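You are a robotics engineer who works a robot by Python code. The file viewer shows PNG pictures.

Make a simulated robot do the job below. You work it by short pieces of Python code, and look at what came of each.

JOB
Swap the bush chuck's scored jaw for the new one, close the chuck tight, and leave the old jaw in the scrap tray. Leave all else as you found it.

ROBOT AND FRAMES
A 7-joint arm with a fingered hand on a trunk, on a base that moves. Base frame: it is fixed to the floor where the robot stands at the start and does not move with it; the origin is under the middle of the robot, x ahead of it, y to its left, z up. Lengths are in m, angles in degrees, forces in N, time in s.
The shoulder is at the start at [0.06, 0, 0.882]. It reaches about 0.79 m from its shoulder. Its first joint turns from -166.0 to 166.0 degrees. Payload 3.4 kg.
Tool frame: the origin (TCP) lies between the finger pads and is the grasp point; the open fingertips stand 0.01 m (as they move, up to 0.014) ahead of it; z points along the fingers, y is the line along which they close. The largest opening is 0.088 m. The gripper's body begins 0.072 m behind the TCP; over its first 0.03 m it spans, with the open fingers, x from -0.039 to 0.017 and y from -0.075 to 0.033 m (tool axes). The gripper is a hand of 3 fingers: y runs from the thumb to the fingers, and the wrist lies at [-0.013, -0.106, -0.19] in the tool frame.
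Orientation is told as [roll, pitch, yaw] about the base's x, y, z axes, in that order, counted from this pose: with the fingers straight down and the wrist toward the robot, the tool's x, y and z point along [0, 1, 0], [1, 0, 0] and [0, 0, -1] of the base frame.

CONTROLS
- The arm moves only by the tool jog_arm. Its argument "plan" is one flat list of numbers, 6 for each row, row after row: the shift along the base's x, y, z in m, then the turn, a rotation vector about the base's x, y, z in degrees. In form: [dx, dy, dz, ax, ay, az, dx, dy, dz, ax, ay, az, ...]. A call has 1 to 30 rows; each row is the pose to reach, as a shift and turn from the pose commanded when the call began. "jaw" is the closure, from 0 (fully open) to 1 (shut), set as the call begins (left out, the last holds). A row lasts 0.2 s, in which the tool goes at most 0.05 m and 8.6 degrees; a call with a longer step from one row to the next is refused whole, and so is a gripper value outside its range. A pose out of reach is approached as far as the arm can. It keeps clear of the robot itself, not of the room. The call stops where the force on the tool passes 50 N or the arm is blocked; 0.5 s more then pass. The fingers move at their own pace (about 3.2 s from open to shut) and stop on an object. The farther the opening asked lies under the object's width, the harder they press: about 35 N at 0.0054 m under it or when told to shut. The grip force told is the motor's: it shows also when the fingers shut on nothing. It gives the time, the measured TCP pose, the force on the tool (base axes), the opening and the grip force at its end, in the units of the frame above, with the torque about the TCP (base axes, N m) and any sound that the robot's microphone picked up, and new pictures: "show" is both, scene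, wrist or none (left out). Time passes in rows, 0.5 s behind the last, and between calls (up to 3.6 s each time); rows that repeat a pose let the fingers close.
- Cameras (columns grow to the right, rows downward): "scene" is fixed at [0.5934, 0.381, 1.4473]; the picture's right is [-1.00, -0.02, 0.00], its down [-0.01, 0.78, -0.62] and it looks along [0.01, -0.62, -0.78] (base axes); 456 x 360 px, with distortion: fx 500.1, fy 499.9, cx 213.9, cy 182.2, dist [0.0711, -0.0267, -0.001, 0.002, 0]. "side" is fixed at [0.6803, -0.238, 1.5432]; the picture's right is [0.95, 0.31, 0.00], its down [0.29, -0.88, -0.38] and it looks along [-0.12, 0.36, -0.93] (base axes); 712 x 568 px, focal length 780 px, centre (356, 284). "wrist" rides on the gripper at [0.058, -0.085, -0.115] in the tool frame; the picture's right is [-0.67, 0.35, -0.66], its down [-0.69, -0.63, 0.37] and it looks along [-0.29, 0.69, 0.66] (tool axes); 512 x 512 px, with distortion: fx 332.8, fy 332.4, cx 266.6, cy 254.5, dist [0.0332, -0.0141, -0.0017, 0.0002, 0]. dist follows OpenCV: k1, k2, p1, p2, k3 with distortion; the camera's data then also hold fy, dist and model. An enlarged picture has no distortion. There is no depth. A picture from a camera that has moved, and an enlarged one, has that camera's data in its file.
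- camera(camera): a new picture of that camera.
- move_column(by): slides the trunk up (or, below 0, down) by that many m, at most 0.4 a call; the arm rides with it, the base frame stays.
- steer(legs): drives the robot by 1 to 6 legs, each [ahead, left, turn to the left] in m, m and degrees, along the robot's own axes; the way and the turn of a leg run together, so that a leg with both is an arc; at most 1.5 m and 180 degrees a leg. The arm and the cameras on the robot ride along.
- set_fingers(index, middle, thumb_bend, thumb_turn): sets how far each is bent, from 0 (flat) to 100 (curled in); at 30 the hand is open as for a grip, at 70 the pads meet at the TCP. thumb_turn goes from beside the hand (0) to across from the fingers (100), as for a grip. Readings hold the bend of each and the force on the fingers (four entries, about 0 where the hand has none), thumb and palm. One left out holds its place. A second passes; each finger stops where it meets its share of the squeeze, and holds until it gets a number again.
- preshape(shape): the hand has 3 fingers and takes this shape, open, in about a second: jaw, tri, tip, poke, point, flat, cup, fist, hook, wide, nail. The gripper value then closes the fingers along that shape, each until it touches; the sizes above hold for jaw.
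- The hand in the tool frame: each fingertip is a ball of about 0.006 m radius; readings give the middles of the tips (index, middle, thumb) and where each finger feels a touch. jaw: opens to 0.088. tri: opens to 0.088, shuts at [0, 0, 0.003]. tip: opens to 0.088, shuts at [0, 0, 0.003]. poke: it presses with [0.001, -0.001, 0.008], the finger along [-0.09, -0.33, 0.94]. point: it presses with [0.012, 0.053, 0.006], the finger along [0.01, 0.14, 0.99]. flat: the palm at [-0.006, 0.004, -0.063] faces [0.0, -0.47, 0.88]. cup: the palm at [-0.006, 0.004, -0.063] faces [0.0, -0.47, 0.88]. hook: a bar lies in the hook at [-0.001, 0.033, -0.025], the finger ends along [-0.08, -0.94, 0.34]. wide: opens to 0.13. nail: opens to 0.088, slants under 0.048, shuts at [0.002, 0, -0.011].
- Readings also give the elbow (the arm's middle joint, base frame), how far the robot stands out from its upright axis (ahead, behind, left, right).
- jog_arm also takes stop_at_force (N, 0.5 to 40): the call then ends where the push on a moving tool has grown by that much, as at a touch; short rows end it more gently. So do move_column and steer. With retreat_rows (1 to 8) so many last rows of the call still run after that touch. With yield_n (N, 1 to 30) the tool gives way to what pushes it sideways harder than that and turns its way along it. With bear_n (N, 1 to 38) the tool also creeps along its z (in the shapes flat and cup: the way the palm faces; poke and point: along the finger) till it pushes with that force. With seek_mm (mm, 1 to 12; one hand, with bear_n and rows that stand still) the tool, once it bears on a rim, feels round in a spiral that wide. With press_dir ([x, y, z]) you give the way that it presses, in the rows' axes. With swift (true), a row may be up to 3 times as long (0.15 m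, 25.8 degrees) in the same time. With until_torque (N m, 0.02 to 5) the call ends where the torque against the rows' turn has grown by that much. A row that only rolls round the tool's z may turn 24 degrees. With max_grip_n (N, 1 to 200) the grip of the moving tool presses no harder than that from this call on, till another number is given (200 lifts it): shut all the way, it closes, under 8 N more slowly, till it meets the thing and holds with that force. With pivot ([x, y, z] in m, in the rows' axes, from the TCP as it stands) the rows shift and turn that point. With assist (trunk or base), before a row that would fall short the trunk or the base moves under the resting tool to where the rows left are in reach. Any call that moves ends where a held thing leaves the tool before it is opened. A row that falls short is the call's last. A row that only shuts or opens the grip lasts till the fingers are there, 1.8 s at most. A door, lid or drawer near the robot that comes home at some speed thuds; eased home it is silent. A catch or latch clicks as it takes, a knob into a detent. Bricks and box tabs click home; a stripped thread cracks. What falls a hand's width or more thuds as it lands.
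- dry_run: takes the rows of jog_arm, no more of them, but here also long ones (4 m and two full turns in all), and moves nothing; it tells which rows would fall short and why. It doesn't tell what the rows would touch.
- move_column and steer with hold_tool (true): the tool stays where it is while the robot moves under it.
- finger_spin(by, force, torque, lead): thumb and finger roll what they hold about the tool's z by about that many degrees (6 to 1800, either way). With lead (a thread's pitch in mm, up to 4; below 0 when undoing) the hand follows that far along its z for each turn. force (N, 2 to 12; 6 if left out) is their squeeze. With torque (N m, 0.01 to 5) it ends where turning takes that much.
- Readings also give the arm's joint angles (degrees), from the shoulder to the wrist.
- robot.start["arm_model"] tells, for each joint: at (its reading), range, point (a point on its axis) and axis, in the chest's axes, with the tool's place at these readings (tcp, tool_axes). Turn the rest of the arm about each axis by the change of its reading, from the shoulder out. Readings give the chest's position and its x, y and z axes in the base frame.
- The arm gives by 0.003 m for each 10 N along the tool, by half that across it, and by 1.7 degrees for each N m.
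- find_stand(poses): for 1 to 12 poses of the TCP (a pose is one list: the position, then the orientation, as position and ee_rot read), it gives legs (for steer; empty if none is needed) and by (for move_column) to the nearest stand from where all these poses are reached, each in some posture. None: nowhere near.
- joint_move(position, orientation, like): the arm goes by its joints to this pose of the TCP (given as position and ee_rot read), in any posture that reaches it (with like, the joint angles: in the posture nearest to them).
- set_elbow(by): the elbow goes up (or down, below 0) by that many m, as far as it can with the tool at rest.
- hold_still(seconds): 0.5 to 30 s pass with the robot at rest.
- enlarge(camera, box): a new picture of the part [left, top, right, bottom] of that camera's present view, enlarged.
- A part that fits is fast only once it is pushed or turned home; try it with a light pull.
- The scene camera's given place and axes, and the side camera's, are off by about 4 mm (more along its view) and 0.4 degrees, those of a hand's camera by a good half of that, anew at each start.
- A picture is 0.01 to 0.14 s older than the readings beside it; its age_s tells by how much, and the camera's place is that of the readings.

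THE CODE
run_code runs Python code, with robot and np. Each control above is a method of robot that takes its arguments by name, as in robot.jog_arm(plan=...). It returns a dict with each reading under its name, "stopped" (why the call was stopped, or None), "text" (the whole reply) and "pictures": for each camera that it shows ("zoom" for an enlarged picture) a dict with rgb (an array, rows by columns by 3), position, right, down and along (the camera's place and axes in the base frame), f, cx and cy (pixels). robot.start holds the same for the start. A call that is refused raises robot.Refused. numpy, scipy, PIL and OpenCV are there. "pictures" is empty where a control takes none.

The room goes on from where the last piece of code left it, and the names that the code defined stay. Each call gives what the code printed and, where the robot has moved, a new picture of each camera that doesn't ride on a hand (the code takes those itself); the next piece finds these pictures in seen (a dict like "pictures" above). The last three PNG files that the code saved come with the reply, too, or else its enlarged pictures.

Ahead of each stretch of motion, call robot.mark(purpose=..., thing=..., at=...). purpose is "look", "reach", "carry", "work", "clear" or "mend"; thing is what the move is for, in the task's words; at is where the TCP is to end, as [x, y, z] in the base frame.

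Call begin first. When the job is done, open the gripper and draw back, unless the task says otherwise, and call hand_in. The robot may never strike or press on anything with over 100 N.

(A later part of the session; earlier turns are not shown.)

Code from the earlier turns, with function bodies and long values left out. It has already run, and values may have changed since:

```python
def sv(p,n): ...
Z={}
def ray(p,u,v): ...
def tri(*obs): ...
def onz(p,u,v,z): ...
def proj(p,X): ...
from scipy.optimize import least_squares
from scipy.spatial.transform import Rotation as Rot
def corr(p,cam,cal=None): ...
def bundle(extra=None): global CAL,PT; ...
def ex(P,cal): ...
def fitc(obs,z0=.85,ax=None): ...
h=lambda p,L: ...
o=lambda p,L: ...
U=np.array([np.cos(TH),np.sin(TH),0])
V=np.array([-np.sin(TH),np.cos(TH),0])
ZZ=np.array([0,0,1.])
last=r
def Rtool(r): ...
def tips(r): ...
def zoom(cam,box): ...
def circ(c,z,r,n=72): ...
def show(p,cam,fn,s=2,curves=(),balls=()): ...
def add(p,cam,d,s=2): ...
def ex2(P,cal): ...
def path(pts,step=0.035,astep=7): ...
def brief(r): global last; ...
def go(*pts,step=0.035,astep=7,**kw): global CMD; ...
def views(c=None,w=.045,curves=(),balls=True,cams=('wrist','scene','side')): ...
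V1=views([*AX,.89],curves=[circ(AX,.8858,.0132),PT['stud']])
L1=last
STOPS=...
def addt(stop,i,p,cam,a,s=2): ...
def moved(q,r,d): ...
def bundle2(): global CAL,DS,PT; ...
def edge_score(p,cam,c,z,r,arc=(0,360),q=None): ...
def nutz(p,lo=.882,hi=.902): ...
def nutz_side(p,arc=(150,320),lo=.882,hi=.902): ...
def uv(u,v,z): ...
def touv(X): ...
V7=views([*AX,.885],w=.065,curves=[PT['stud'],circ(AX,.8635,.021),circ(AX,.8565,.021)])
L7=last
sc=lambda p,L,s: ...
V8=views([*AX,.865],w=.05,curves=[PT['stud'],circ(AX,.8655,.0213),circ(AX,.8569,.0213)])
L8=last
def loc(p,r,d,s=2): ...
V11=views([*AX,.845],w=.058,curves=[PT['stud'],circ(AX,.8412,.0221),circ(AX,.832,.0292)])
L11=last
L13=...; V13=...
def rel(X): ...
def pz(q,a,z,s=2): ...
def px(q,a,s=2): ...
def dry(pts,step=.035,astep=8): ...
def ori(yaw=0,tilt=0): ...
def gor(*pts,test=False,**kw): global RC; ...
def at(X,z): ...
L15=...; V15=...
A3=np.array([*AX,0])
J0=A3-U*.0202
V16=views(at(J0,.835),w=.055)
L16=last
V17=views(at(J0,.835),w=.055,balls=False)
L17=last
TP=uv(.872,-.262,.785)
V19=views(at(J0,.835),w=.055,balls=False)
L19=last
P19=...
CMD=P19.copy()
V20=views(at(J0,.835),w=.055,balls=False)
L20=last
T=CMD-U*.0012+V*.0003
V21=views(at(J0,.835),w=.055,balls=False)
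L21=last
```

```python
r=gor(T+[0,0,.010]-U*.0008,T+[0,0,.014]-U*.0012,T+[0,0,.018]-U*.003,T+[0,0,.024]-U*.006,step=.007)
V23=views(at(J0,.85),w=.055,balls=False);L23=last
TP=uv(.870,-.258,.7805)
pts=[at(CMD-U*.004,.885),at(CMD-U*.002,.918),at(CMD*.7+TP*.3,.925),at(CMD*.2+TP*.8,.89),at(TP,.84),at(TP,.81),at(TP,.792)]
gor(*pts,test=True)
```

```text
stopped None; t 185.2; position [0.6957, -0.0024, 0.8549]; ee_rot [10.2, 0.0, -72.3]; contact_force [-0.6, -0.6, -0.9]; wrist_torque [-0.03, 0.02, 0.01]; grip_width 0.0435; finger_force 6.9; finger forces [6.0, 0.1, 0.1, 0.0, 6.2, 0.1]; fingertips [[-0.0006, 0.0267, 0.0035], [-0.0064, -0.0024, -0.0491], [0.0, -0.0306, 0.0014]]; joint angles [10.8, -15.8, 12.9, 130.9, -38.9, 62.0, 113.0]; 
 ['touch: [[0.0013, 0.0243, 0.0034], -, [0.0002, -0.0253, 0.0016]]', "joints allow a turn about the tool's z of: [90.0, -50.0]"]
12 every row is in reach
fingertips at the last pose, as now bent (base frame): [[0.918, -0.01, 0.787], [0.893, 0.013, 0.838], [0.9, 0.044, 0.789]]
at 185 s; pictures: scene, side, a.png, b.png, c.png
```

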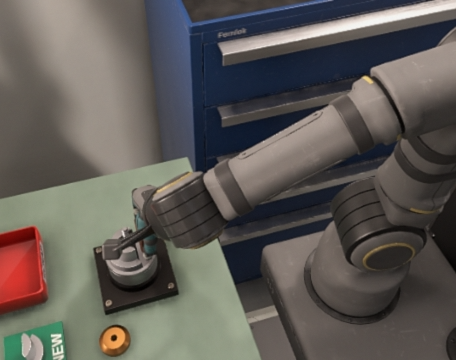

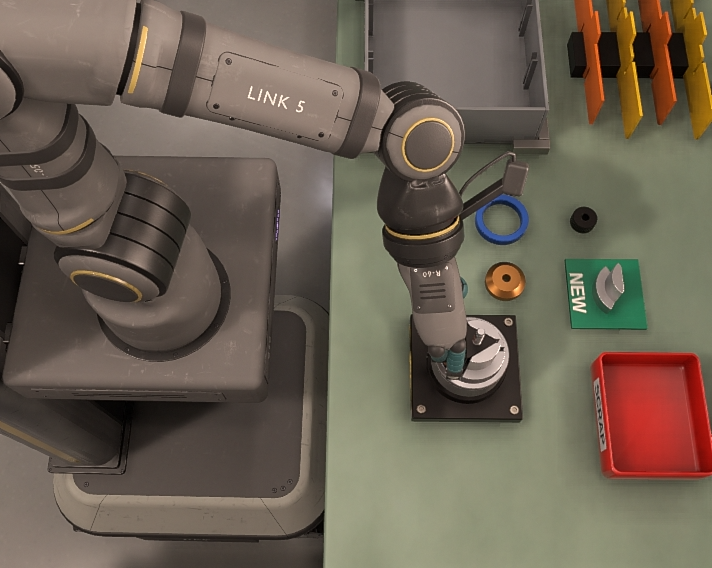

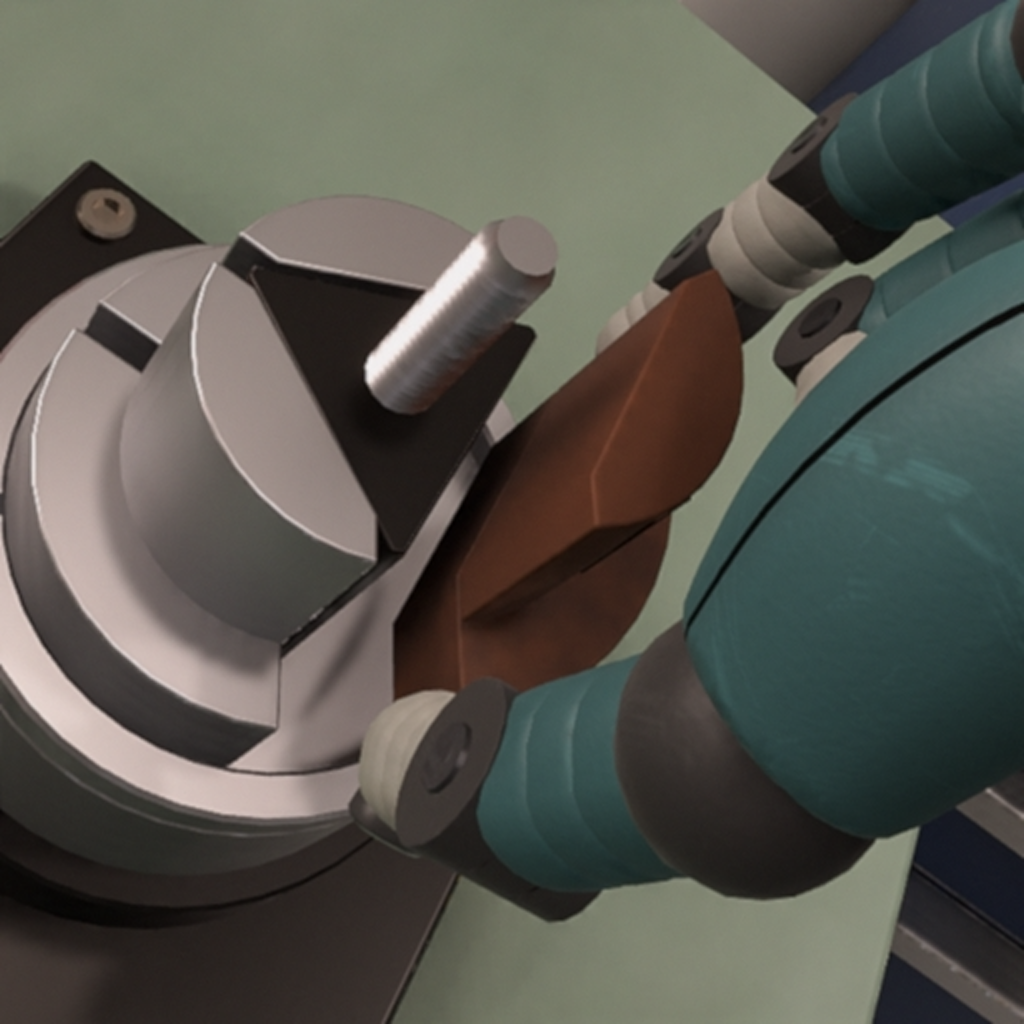

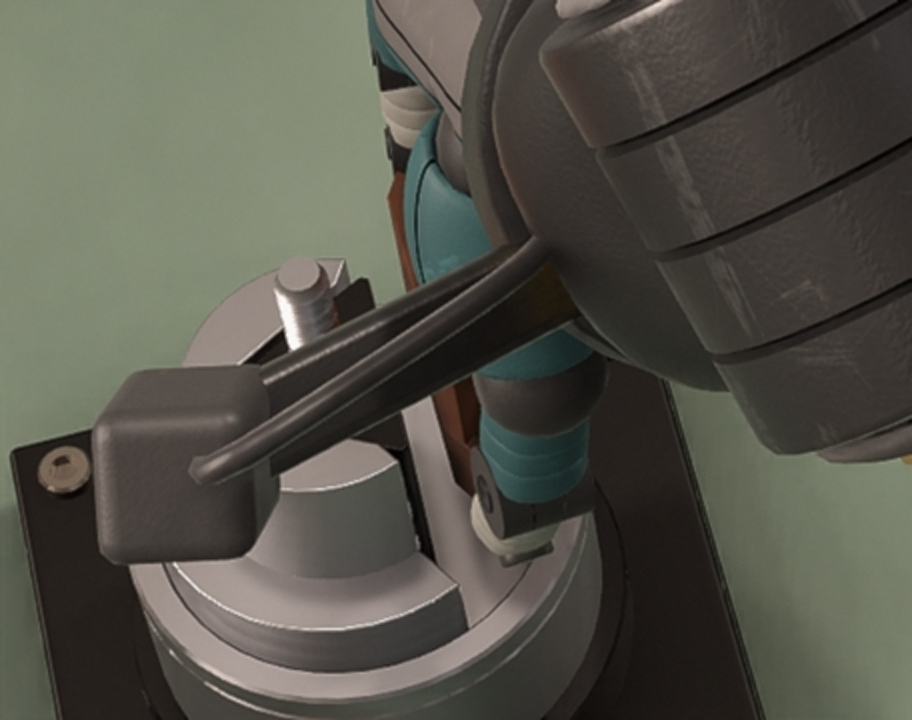

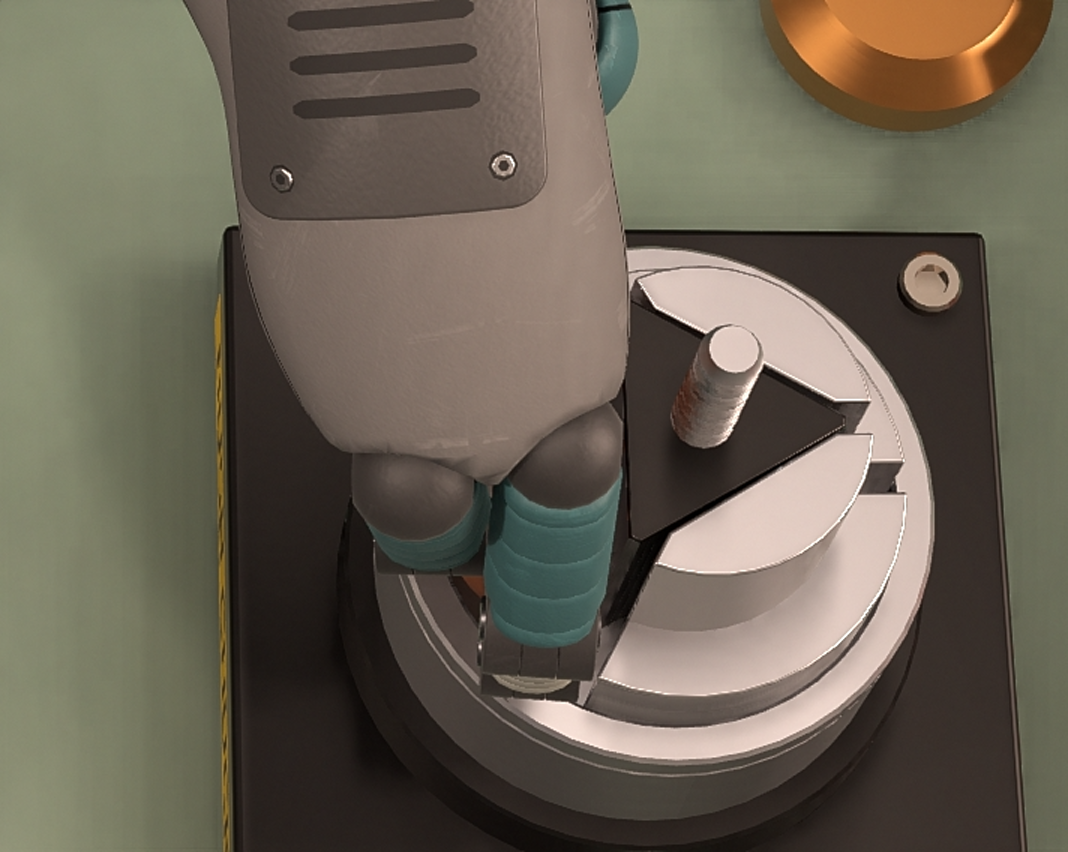

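```python
r=gor(*pts,step=.028)
V24=views(w=.07,balls=False,cams=('wrist','side'));L24=last
if not r['stopped'] and r['finger_force']>3:
    r=gor(at(TP,.777),step=.002,stop_at_force=3)
V25=views(w=.07,balls=False,cams=('wrist','side'));L25=last
Z['s7']=zoom('side',[420,308,526,402]);show(Z['s7'],'side','c.png',2)
```

```text
stopped None; t 190.0; position [0.9085, 0.015, 0.7906]; ee_rot [10.2, 0.0, -72.3]; contact_force [-0.7, 0.1, -1.9]; wrist_torque [0.01, 0.03, -0.01]; grip_width 0.0435; finger_force 7.2; finger forces [5.8, 0.0, 0.1, 0.0, 6.4, 0.1]; fingertips [[-0.0006, 0.0267, 0.0035], [-0.0064, -0.0024, -0.0491], [0.0, -0.0306, 0.0014]]; joint angles [8.8, 34.0, 7.2, 81.9, -47.4, 61.3, 112.4]; 
 ['touch: [[0.0015, 0.0241, 0.0041], -, [0.0, -0.0261, 0.0022]]', "joints allow a turn about the tool's z of: [50.0, -190.0]"]
stopped stopped in row 8: the force on the tool changed by as much as was asked; the commanded pose now lies on the row's line, as far along as the tool got; t 192.4; position [0.9094, 0.0145, 0.7796]; ee_rot [10.2, -0.1, -72.3]; contact_force [-0.3, -0.8, 0.0]; wrist_torque [-0.03, 0.0, -0.03]; grip_width 0.0338; finger_force 6.8; finger forces [0.3, 0.0, 0.0, 0.0, 0.5, 0.0]; fingertips [[0.0014, 0.0183, 0.0019], [-0.0064, -0.0024, -0.0491], [0.0007, -0.021, 0.0022]]; joint angles [8.6, 35.1, 6.7, 82.3, -47.8, 60.1, 113.5]; 
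 ['touch: [[0.0049, 0.0143, 0.003], -, [0.0018, -0.0159, 0.0017]]', "joints allow a turn about the tool's z of: [50.0, -190.0]", "stopped in row 8: the force on the tool changed by as much as was asked; the commanded pose now lies on the row's line, as far along as the tool got"]
at 192 s; pictures: scene, side, a.png, b.png, c.png
```

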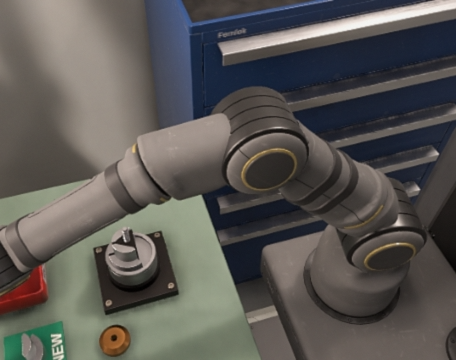

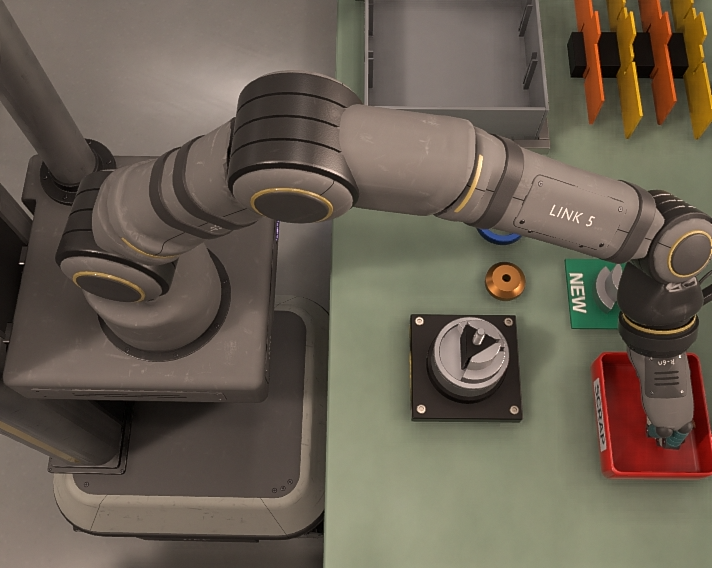

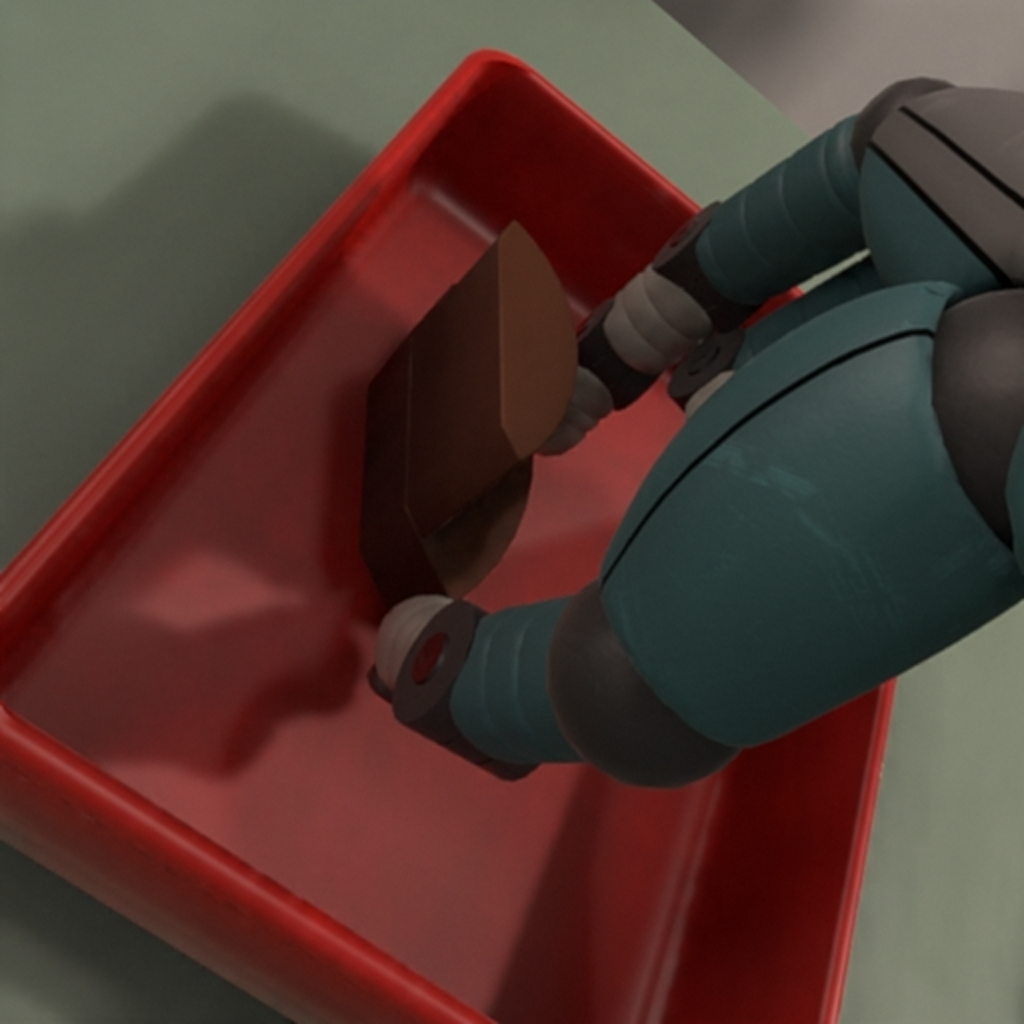

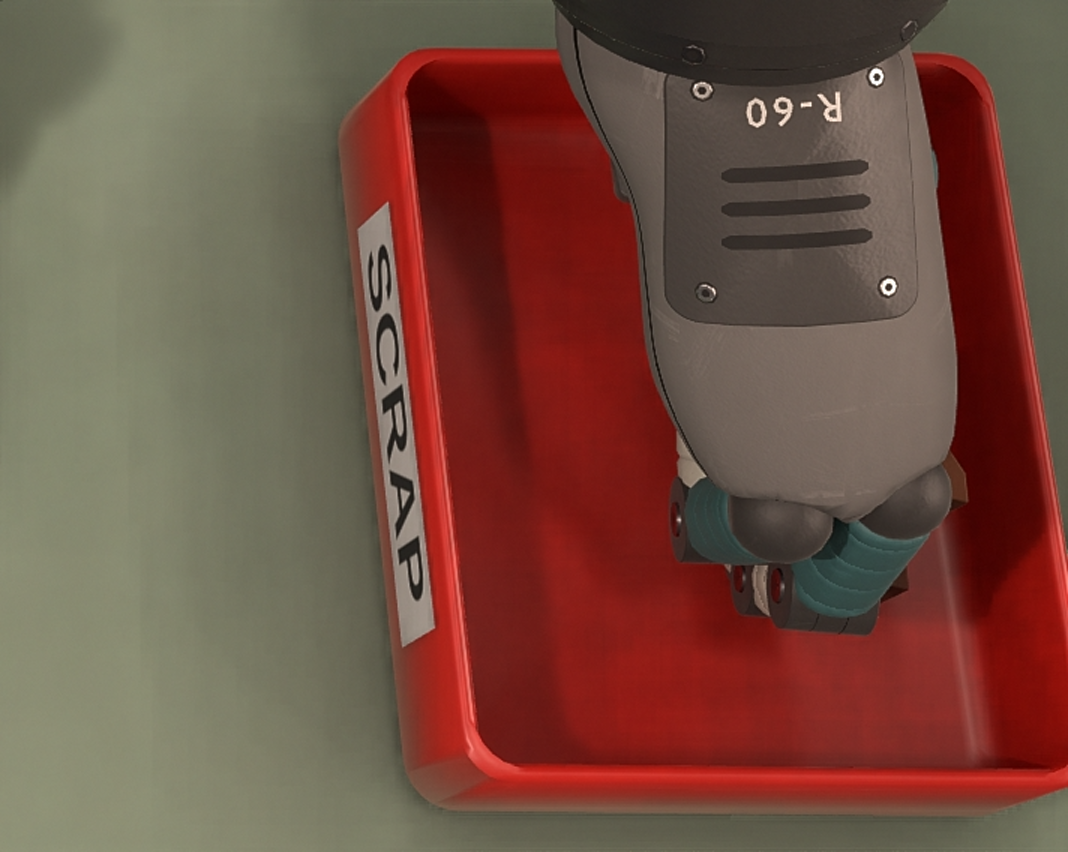

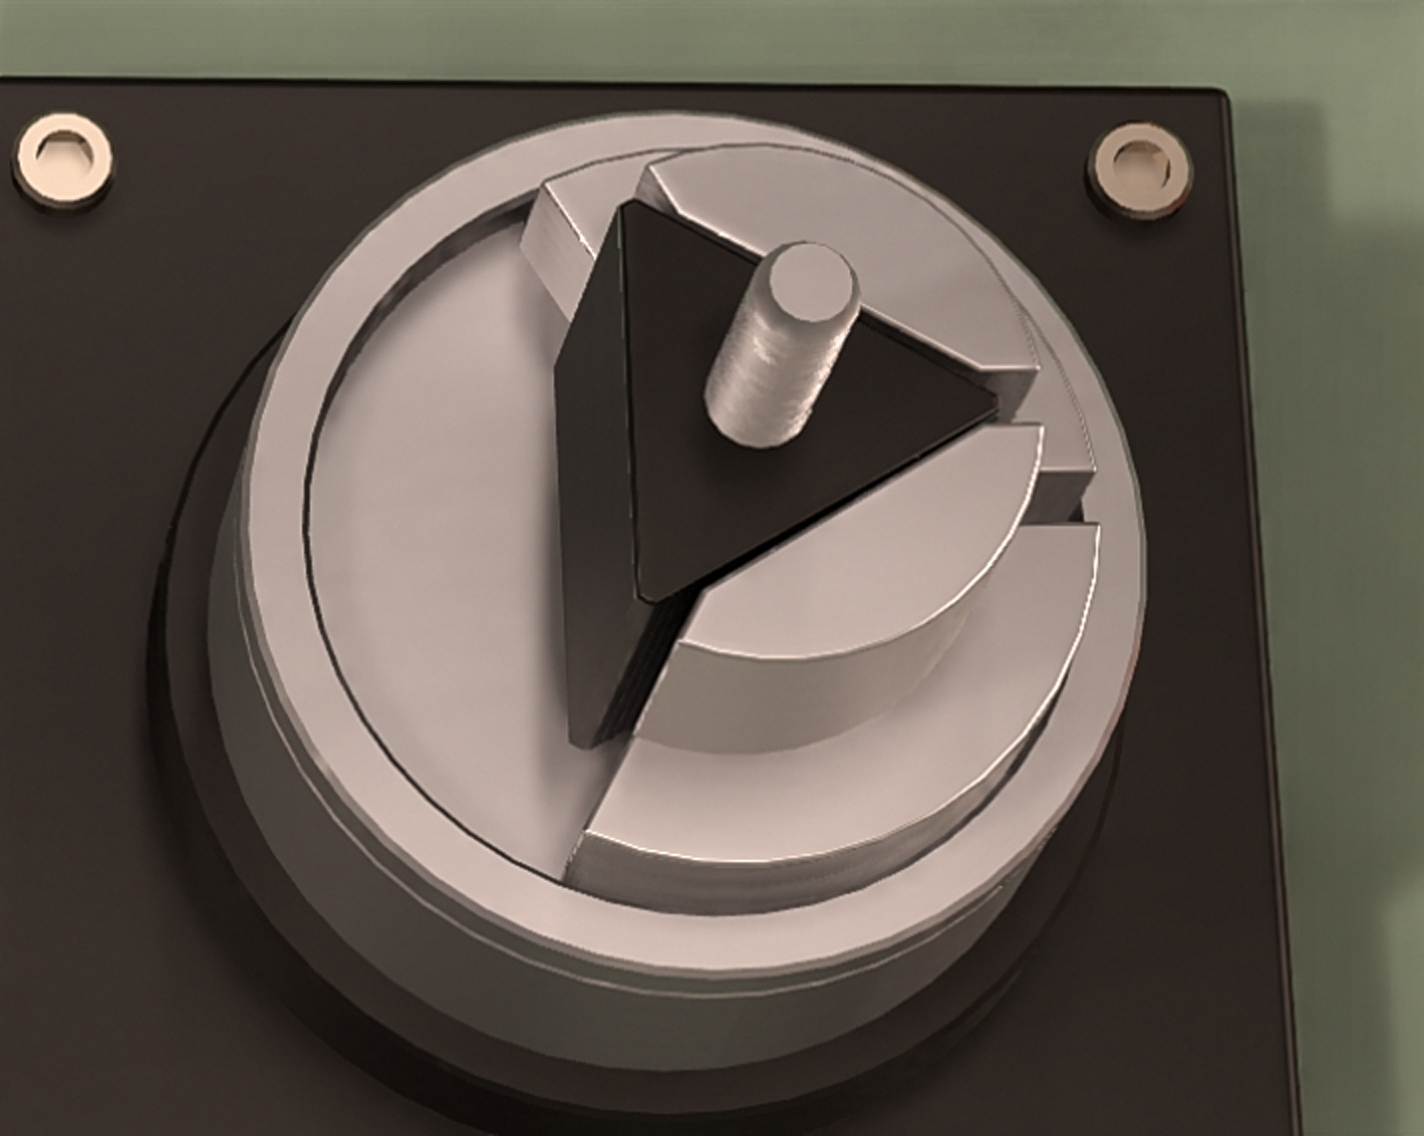

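```python
CMD=np.array([.9090,.0155,.7790])
robot.mark(purpose='clear',thing="scored jaw",at=[.909,.0155,.835])
r=gor(CMD+[0,0,.001]-U*.001,jaw=0.4)
S2=corr(Z['s2'],'side');W4=moved(corr(Z['w4'],'wrist'),STOPS[1],DS[1])
nR=PT['jf1'];nL=tri((S2,361,122),px(W4,(411,315)))[0];PT['jf2']=nL
NJ=(nR+nL)/2;print(touv(nR),touv(nL),touv(NJ),np.degrees(np.arctan2(*(nL-nR)[[1,0]]))-90)
for k in ['jtop1','jtop2','jtop3','jtop4']: print(k,touv(PT[k]-NJ)*1000)
robot.mark(purpose='reach',thing="new jaw",at=[float(x) for x in NJ])
c=CMD.copy()
pts=[at(c-U*.003,.80),at(c-U*.004,.83),at(c*.7+NJ*.3,.842),(at(c*.2+NJ*.8,.84),ori(-89,-10)),at(NJ,.826),at(NJ,.812),at(NJ,.80)]
if gor(*pts,test=True):
    r=gor(*pts,jaw=0.3)
    V26=views(at(NJ,.79),w=.065,curves=[np.array([PT[k] for k in PT if k[0] in 'jg'])]);L26=last
```

```text
stopped None; t 193.3; position [0.9093, 0.0149, 0.7795]; ee_rot [10.2, -0.1, -72.3]; contact_force [0.3, 0.4, 0.2]; wrist_torque [0.01, 0.0, 0.01]; grip_width 0.0429; finger_force 0.1; finger forces [0.0, 0.1, 0.0, 0.1, 0.1, 0.1]; fingertips [[0.0018, 0.0288, 0.0028], [-0.0066, -0.0038, -0.0456], [0.0008, -0.0303, 0.0031]]; joint angles [8.5, 35.1, 6.7, 82.3, -47.9, 60.1, 113.6]; 
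 ["joints allow a turn about the tool's z of: [50.0, -190.0]"]
[ 0.8393 -0.1501  0.7797] [ 0.8393 -0.1017  0.7795] [ 0.8393 -0.1259  0.7796] 17.59019806181844
jtop1 [  4.556  -16.4547  25.889 ]
jtop2 [  6.7043 -12.732   25.9962]
jtop3 [ 6.6893 12.9345 25.9966]
jtop4 [ 4.3091 16.6322 26.1902]
9 every row is in reach
fingertips at the last pose, as now bent (base frame): [[0.848, 0.104, 0.797], [0.823, 0.132, 0.84], [0.829, 0.164, 0.798]]
stopped None; t 195.9; position [0.8368, 0.1322, 0.799]; ee_rot [10.0, -0.5, -71.1]; contact_force [-0.3, -0.1, -0.6]; wrist_torque [0.03, 0.0, 0.01]; grip_width 0.0602; finger_force 0.0; finger forces [0.0, 0.1, 0.0, 0.0, 0.1, 0.0]; fingertips [[0.0, 0.0361, 0.003], [-0.0066, -0.0035, -0.0396], [0.0001, -0.0375, 0.0027]]; joint angles [-5.9, 28.7, 9.7, 89.0, -46.5, 70.5, 125.7]; 
 ["joints allow a turn about the tool's z of: [80.0, -80.0]"]
at 196 s; pictures: scene, side, a.png, b.png, c.png
```

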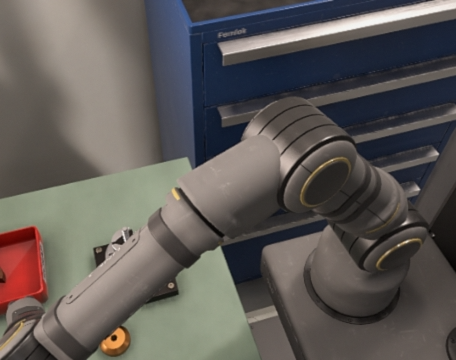

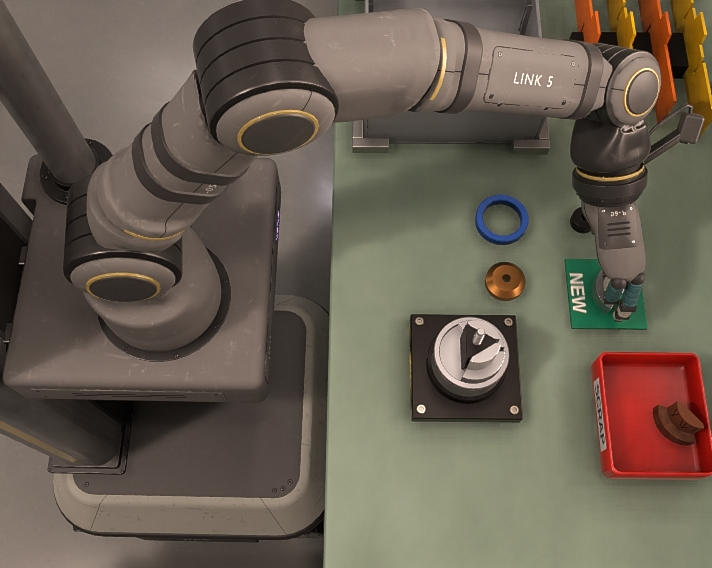

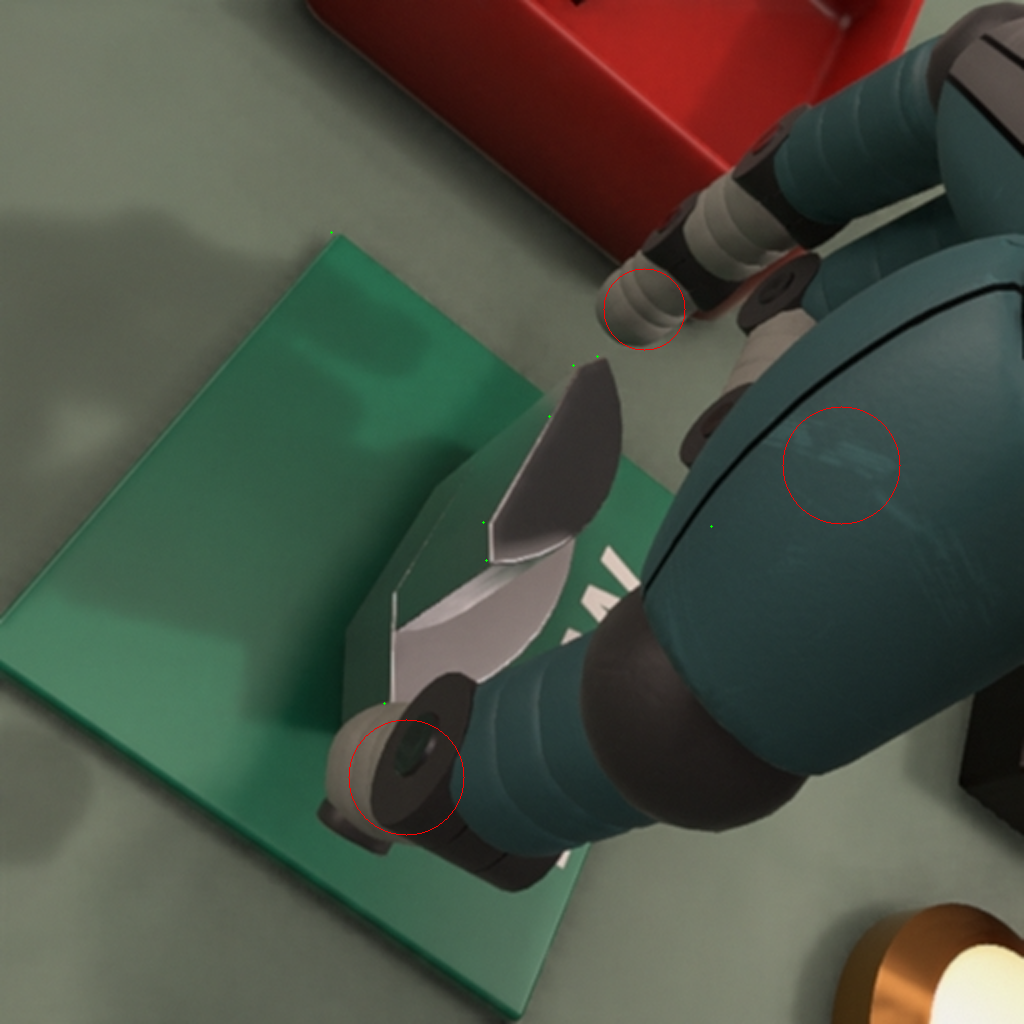

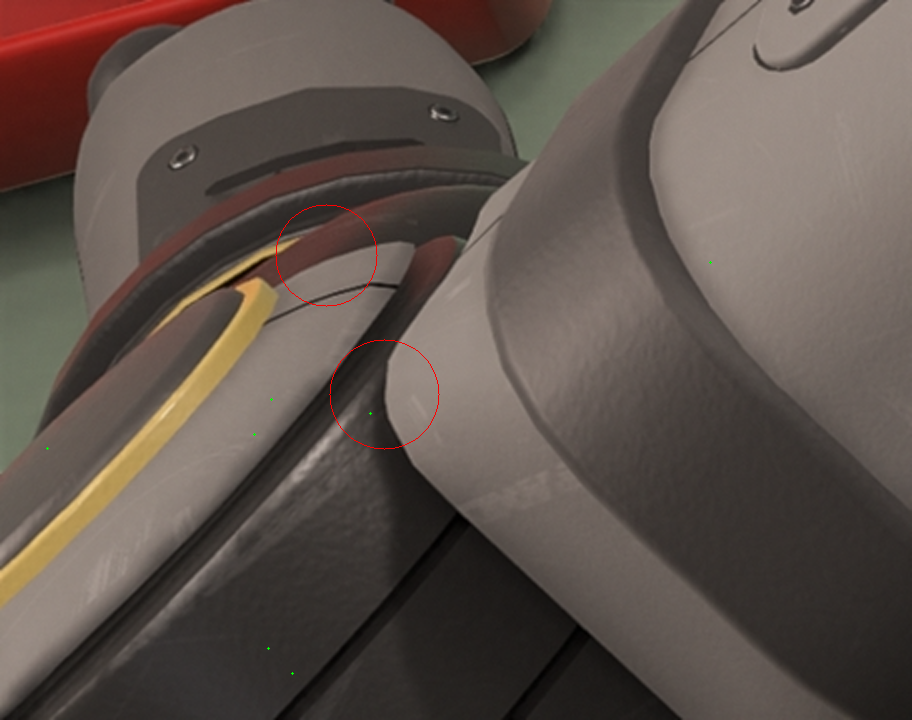

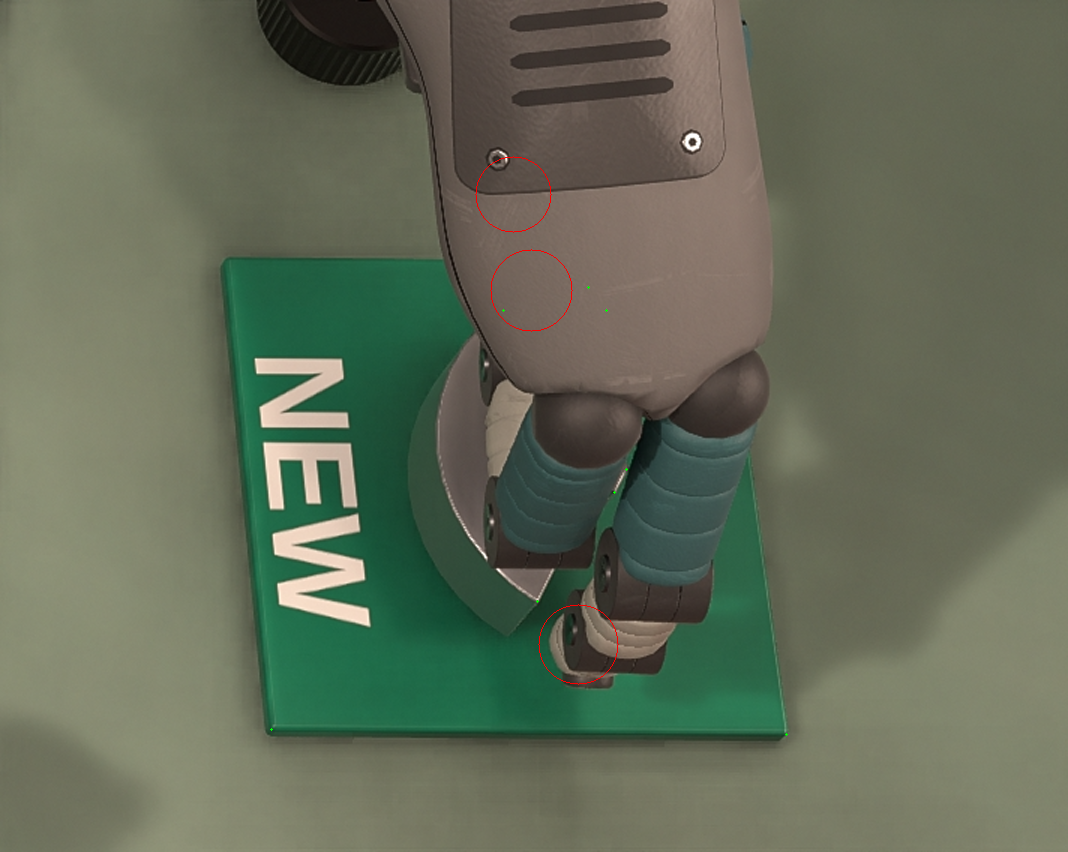

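```python
Ts=[]
for Vv,L in [(V1,L1),(V7,L7),(V8,L8),(V11,L11),(V13,L13),(V15,L15),(V16,L16),(V17,L17),(V19,L19),(V20,L20),(V21,L21),(V23,L23),(V26,L26)]:
    p=Vv['wrist'];Rt=Rtool(L);Ts.append(np.concatenate([Rt.T@(p['position']-L['position'])]+[Rt.T@p[k] for k in ['right','down','along']]))
TC=np.median(Ts,0);print(TC,np.std(Ts,0))
def intool(p):
    q=dict(p);q['position'],q['right'],q['down'],q['along']=TC[:3],TC[3:6],TC[6:9],TC[9:];return corr(q,'wrist')
JM={'TR':[4.43,-16.55,26.05],'IR':[6.7,-12.83,26.05],'IL':[6.7,12.83,26.05],'TL':[4.43,16.55,26.05],'FL':[0,24.25,0],'FR':[0,-24.25,0],'ML':[4.43,16.55,0],'MIL':[6.7,12.83,0],'BIL':[6.7,12.83,-16],'BIR':[6.7,-12.83,-16],'BL':[0,24.25,-16]}
B=np.stack([U,V,ZZ],1)
def jawpose(p,r,d,sr=.4):
    q=intool(p);Rt=Rtool(r)
    def f(x):
        res=[]
        for k,a in d.items():
            X=Rt.T@B@(x[:3]+Rot.from_rotvec(x[3:],degrees=True).apply(JM[k]))/1000
            res+=list((proj(q,X)[0]-((np.array(a)+.5)/2-.5))/.7)
        return res+list(x[3:]/sr)
    s=least_squares(f,np.zeros(6));print('jaw - TCP (u,v,z mm; deg)',np.round(s.x,2),'cost',round(s.cost,1));return s.x
jawpose(V17['wrist'],L17,{'TL':(506,515),'TR':(633,275),'IL':(502,463),'IR':(598,290),'ML':(381,604)})
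jawpose(V21['wrist'],L21,{'TL':(513,527),'TR':(631,280),'IL':(509,474),'ML':(384,614)})
jawpose(V23['wrist'],L23,{'TL':(596,526),'TR':(714,269),'IL':(593,473),'IR':(676,289),'ML':(463,620),'MIL':(459,573),'BIL':(393,627)},2)
x=jawpose(V26['wrist'],L26,{'TL':(492,561),'TR':(605,358),'IL':(490,524),'IR':(579,368),'ML':(394,631),'MIL':(395,594),'BIL':(346,632),'BIR':(435,487)})
P26,_=loc(V26['wrist'],L26,{'jtop4':(492,561),'jtop1':(605,358),'jtop3':(490,524),'jtop2':(579,368),'gBR':(339,234)});print(touv(NJ-P26)*1000)
print('floor',tri(px(corr(Z['s7'],'side'),(556,371)),px(corr(V23['scene'],'scene'),(434,560)))[0])
```

```text
[ 0.0582 -0.0852 -0.1146 -0.67    0.3494 -0.6557 -0.685  -0.6297  0.3651
 -0.2853  0.6936  0.6607] [0.0009 0.0005 0.0007 0.001  0.0019 0.0011 0.0012 0.0009 0.0012 0.0014
 0.0008 0.0012]
jaw - TCP (u,v,z mm; deg) [ 4.   -1.09 -2.07 -0.08 -0.18 -0.19] cost 14.9
jaw - TCP (u,v,z mm; deg) [ 1.5   0.97  0.71 -0.2   0.    0.42] cost 6.2
jaw - TCP (u,v,z mm; deg) [ 1.2  -0.9  -2.17  0.78 -0.24  1.79] cost 31.5
jaw - TCP (u,v,z mm; deg) [ -0.37  -0.06 -18.88  -0.14   0.11   0.18] cost 2.8
true TCP [0.8375 0.1331 0.7993] uv rel axis [0.1524 0.085  0.7993] d [0.0007 0.0009 0.0003] [0.0602 0.005  0.0814]
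[  0.7571   0.5132 -19.6731]
floor [0.7044 0.0163 0.8194]
at 196 s; pictures: none, as the robot has not moved
```

```python
CMD=at(NJ,.799)
r=gor(at(NJ,.7792),step=.007,jaw=0.35)
V27=views(at(NJ,.785),w=.055,balls=False,cams=('wrist','side'));L27=last
```

```text
stopped None; t 197.0; position [0.8366, 0.1332, 0.7793]; ee_rot [10.0, -0.4, -71.2]; contact_force [0.7, -0.2, 0.2]; wrist_torque [0.02, 0.01, -0.01]; grip_width 0.0566; finger_force 0.0; finger forces [0.0, 0.1, 0.0, 0.0, 0.1, 0.0]; fingertips [[0.0008, 0.034, 0.0026], [-0.0066, -0.0035, -0.0396], [-0.001, -0.0353, 0.0033]]; joint angles [-6.3, 30.3, 9.2, 90.3, -47.2, 68.4, 127.9]; 
 ["joints allow a turn about the tool's z of: [80.0, -80.0]"]
at 197 s; pictures: scene, side, a.png, b.png
```

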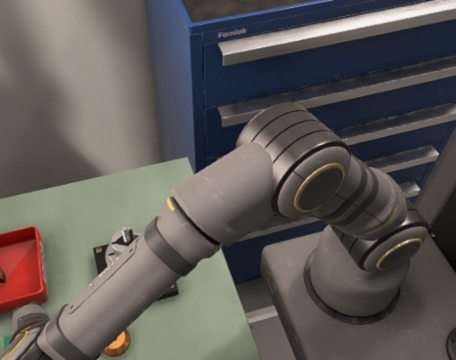

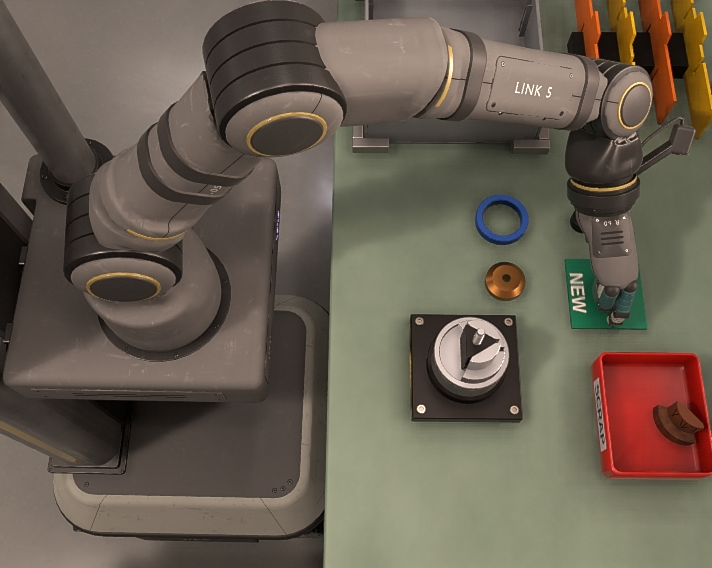

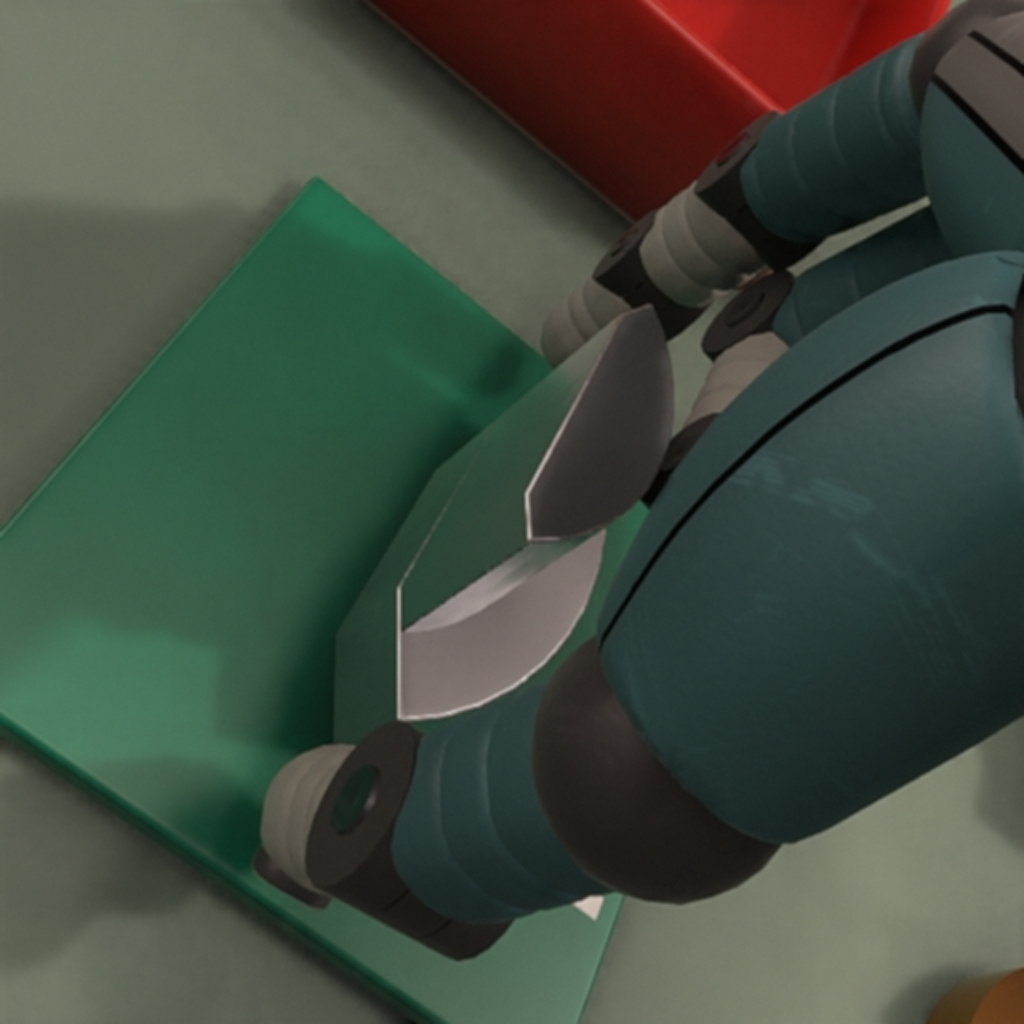

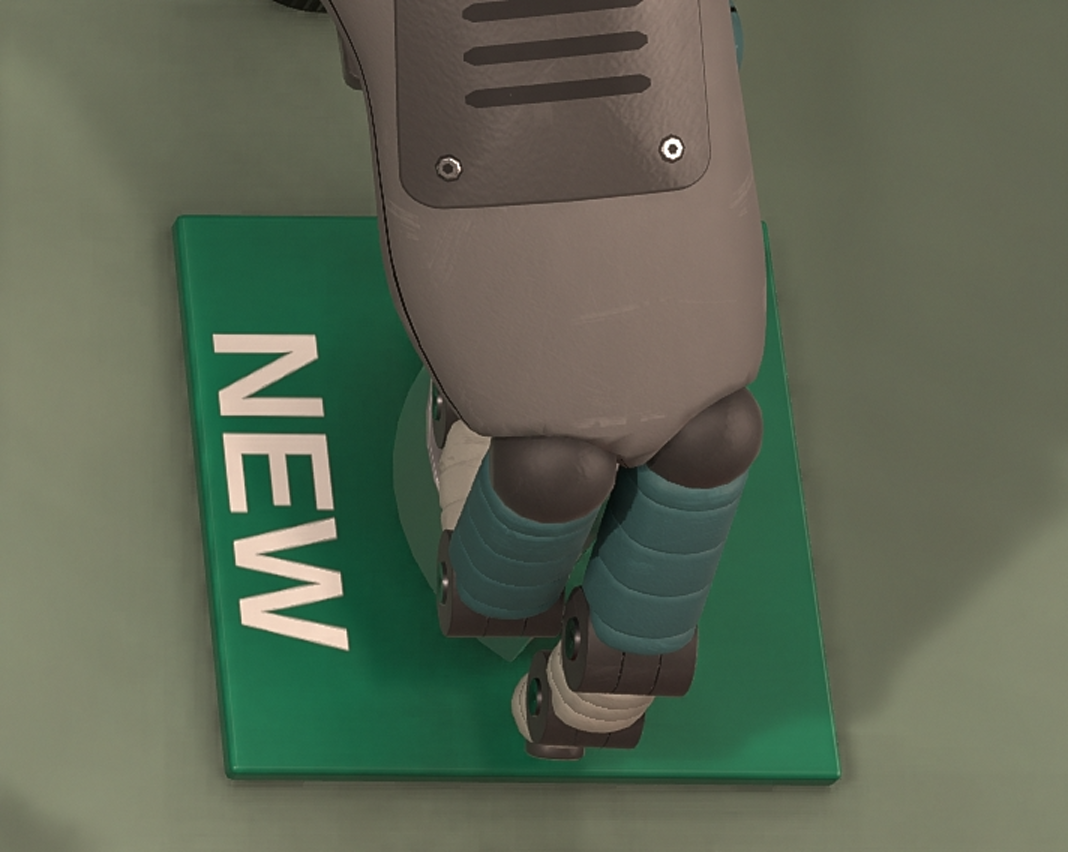

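```python
x=jawpose(V27['wrist'],L27,{'TL':(530,540),'TR':(650,304),'IL':(527,493),'IR':(620,318),'ML':(401,631),'MIL':(399,588),'BIL':(337,635),'BIR':(437,469),'FL':(400,718)})
P27,_=loc(V27['wrist'],L27,{'jtop4':(530,540),'jtop1':(650,304),'jtop3':(527,493),'jtop2':(620,318),'gBR':(316,176),'jf2':(400,718)});print(touv(NJ-P27)*1000)
print('index',touv(pz(corr(V27['side'],'side'),(552,708),.776,1.5)-NJ)*1000)
S7=corr(Z['s7'],'side')
for z in (.8135,.815,.8165): print(z,rel(pz(S7,(556,371),z)),rel(pz(S7,(585,748),z)))
print('nb',rel(pz(S7,(587,830),.8306)),rel(pz(S7,(545,183),.8306)),'tops',[rel(pz(S7,a,.8568)) for a in [(681,642),(1043,426),(651,166),(1037,367)]])
```

```text
jaw - TCP (u,v,z mm; deg) [-0.19 -0.42  0.12 -0.44  0.15  0.2 ] cost 8.7
true TCP [0.8374 0.1343 0.7797] uv rel axis [0.1526 0.0863 0.7797] d [0.0008 0.0011 0.0004] [0.0434 0.0235 0.0241]
[ 0.4921 -0.702  -0.0533]
index [  0.8026 -34.9269  -3.6011]
0.8135 [ -9.38    15.9767 813.5   ] [ -8.2208 -15.5308 813.5   ]
0.815 [ -9.5829  15.486  815.    ] [ -8.4262 -15.9566 815.    ]
0.8165 [ -9.7859  14.9952 816.5   ] [ -8.6315 -16.3824 816.5   ]
nb [-10.6543 -26.9556 830.6   ] [-11.9957  26.0933 830.6   ] tops [array([ -6.611 , -19.4781, 856.8   ]), array([ 21.5912,  -2.0779, 856.8   ]), array([ -7.3404,  18.4329, 856.8   ]), array([ 21.3972,   2.6222, 856.8   ])]
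at 197 s; pictures: none, as the robot has not moved
```

```python
T=CMD.copy()
r=gor(*[T]*7,jaw=1,max_grip_n=7)
SEAT=at(A3-U*.0172,.831)
if r['finger_force']>4 and r['grip_width']>.041:
    robot.mark(purpose='carry',thing="new jaw",at=[float(x) for x in SEAT])
    r=gor(T+[0,0,.004],T+[0,0,.012],T+[0,0,.024])
V28=views(w=.055,balls=False,cams=('wrist','side'));L28=last
```

```text
stopped None; t 199.9; position [0.8364, 0.1333, 0.7795]; ee_rot [10.0, -0.3, -71.2]; contact_force [-1.1, 2.2, 2.0]; wrist_torque [0.07, 0.02, 0.01]; grip_width 0.0222; finger_force 4.7; finger forces [4.5, 2.7, 0.1, 0.0, 3.9, 0.1]; fingertips [[0.0001, 0.014, 0.0029], [-0.0068, -0.001, -0.0488], [0.0007, -0.0196, 0.0036]]; joint angles [-6.3, 30.2, 9.2, 90.4, -47.2, 68.3, 127.9]; 
 ['mean force: [-0.05, 0.49, 0.56]', 'touch: [[0.0015, 0.0229, -0.0298], [-0.0042, 0.0158, -0.0235], [0.0007, -0.0147, 0.0025]]', "joints allow a turn about the tool's z of: [80.0, -80.0]"]
at 200 s; pictures: scene, side, a.png, b.png
```

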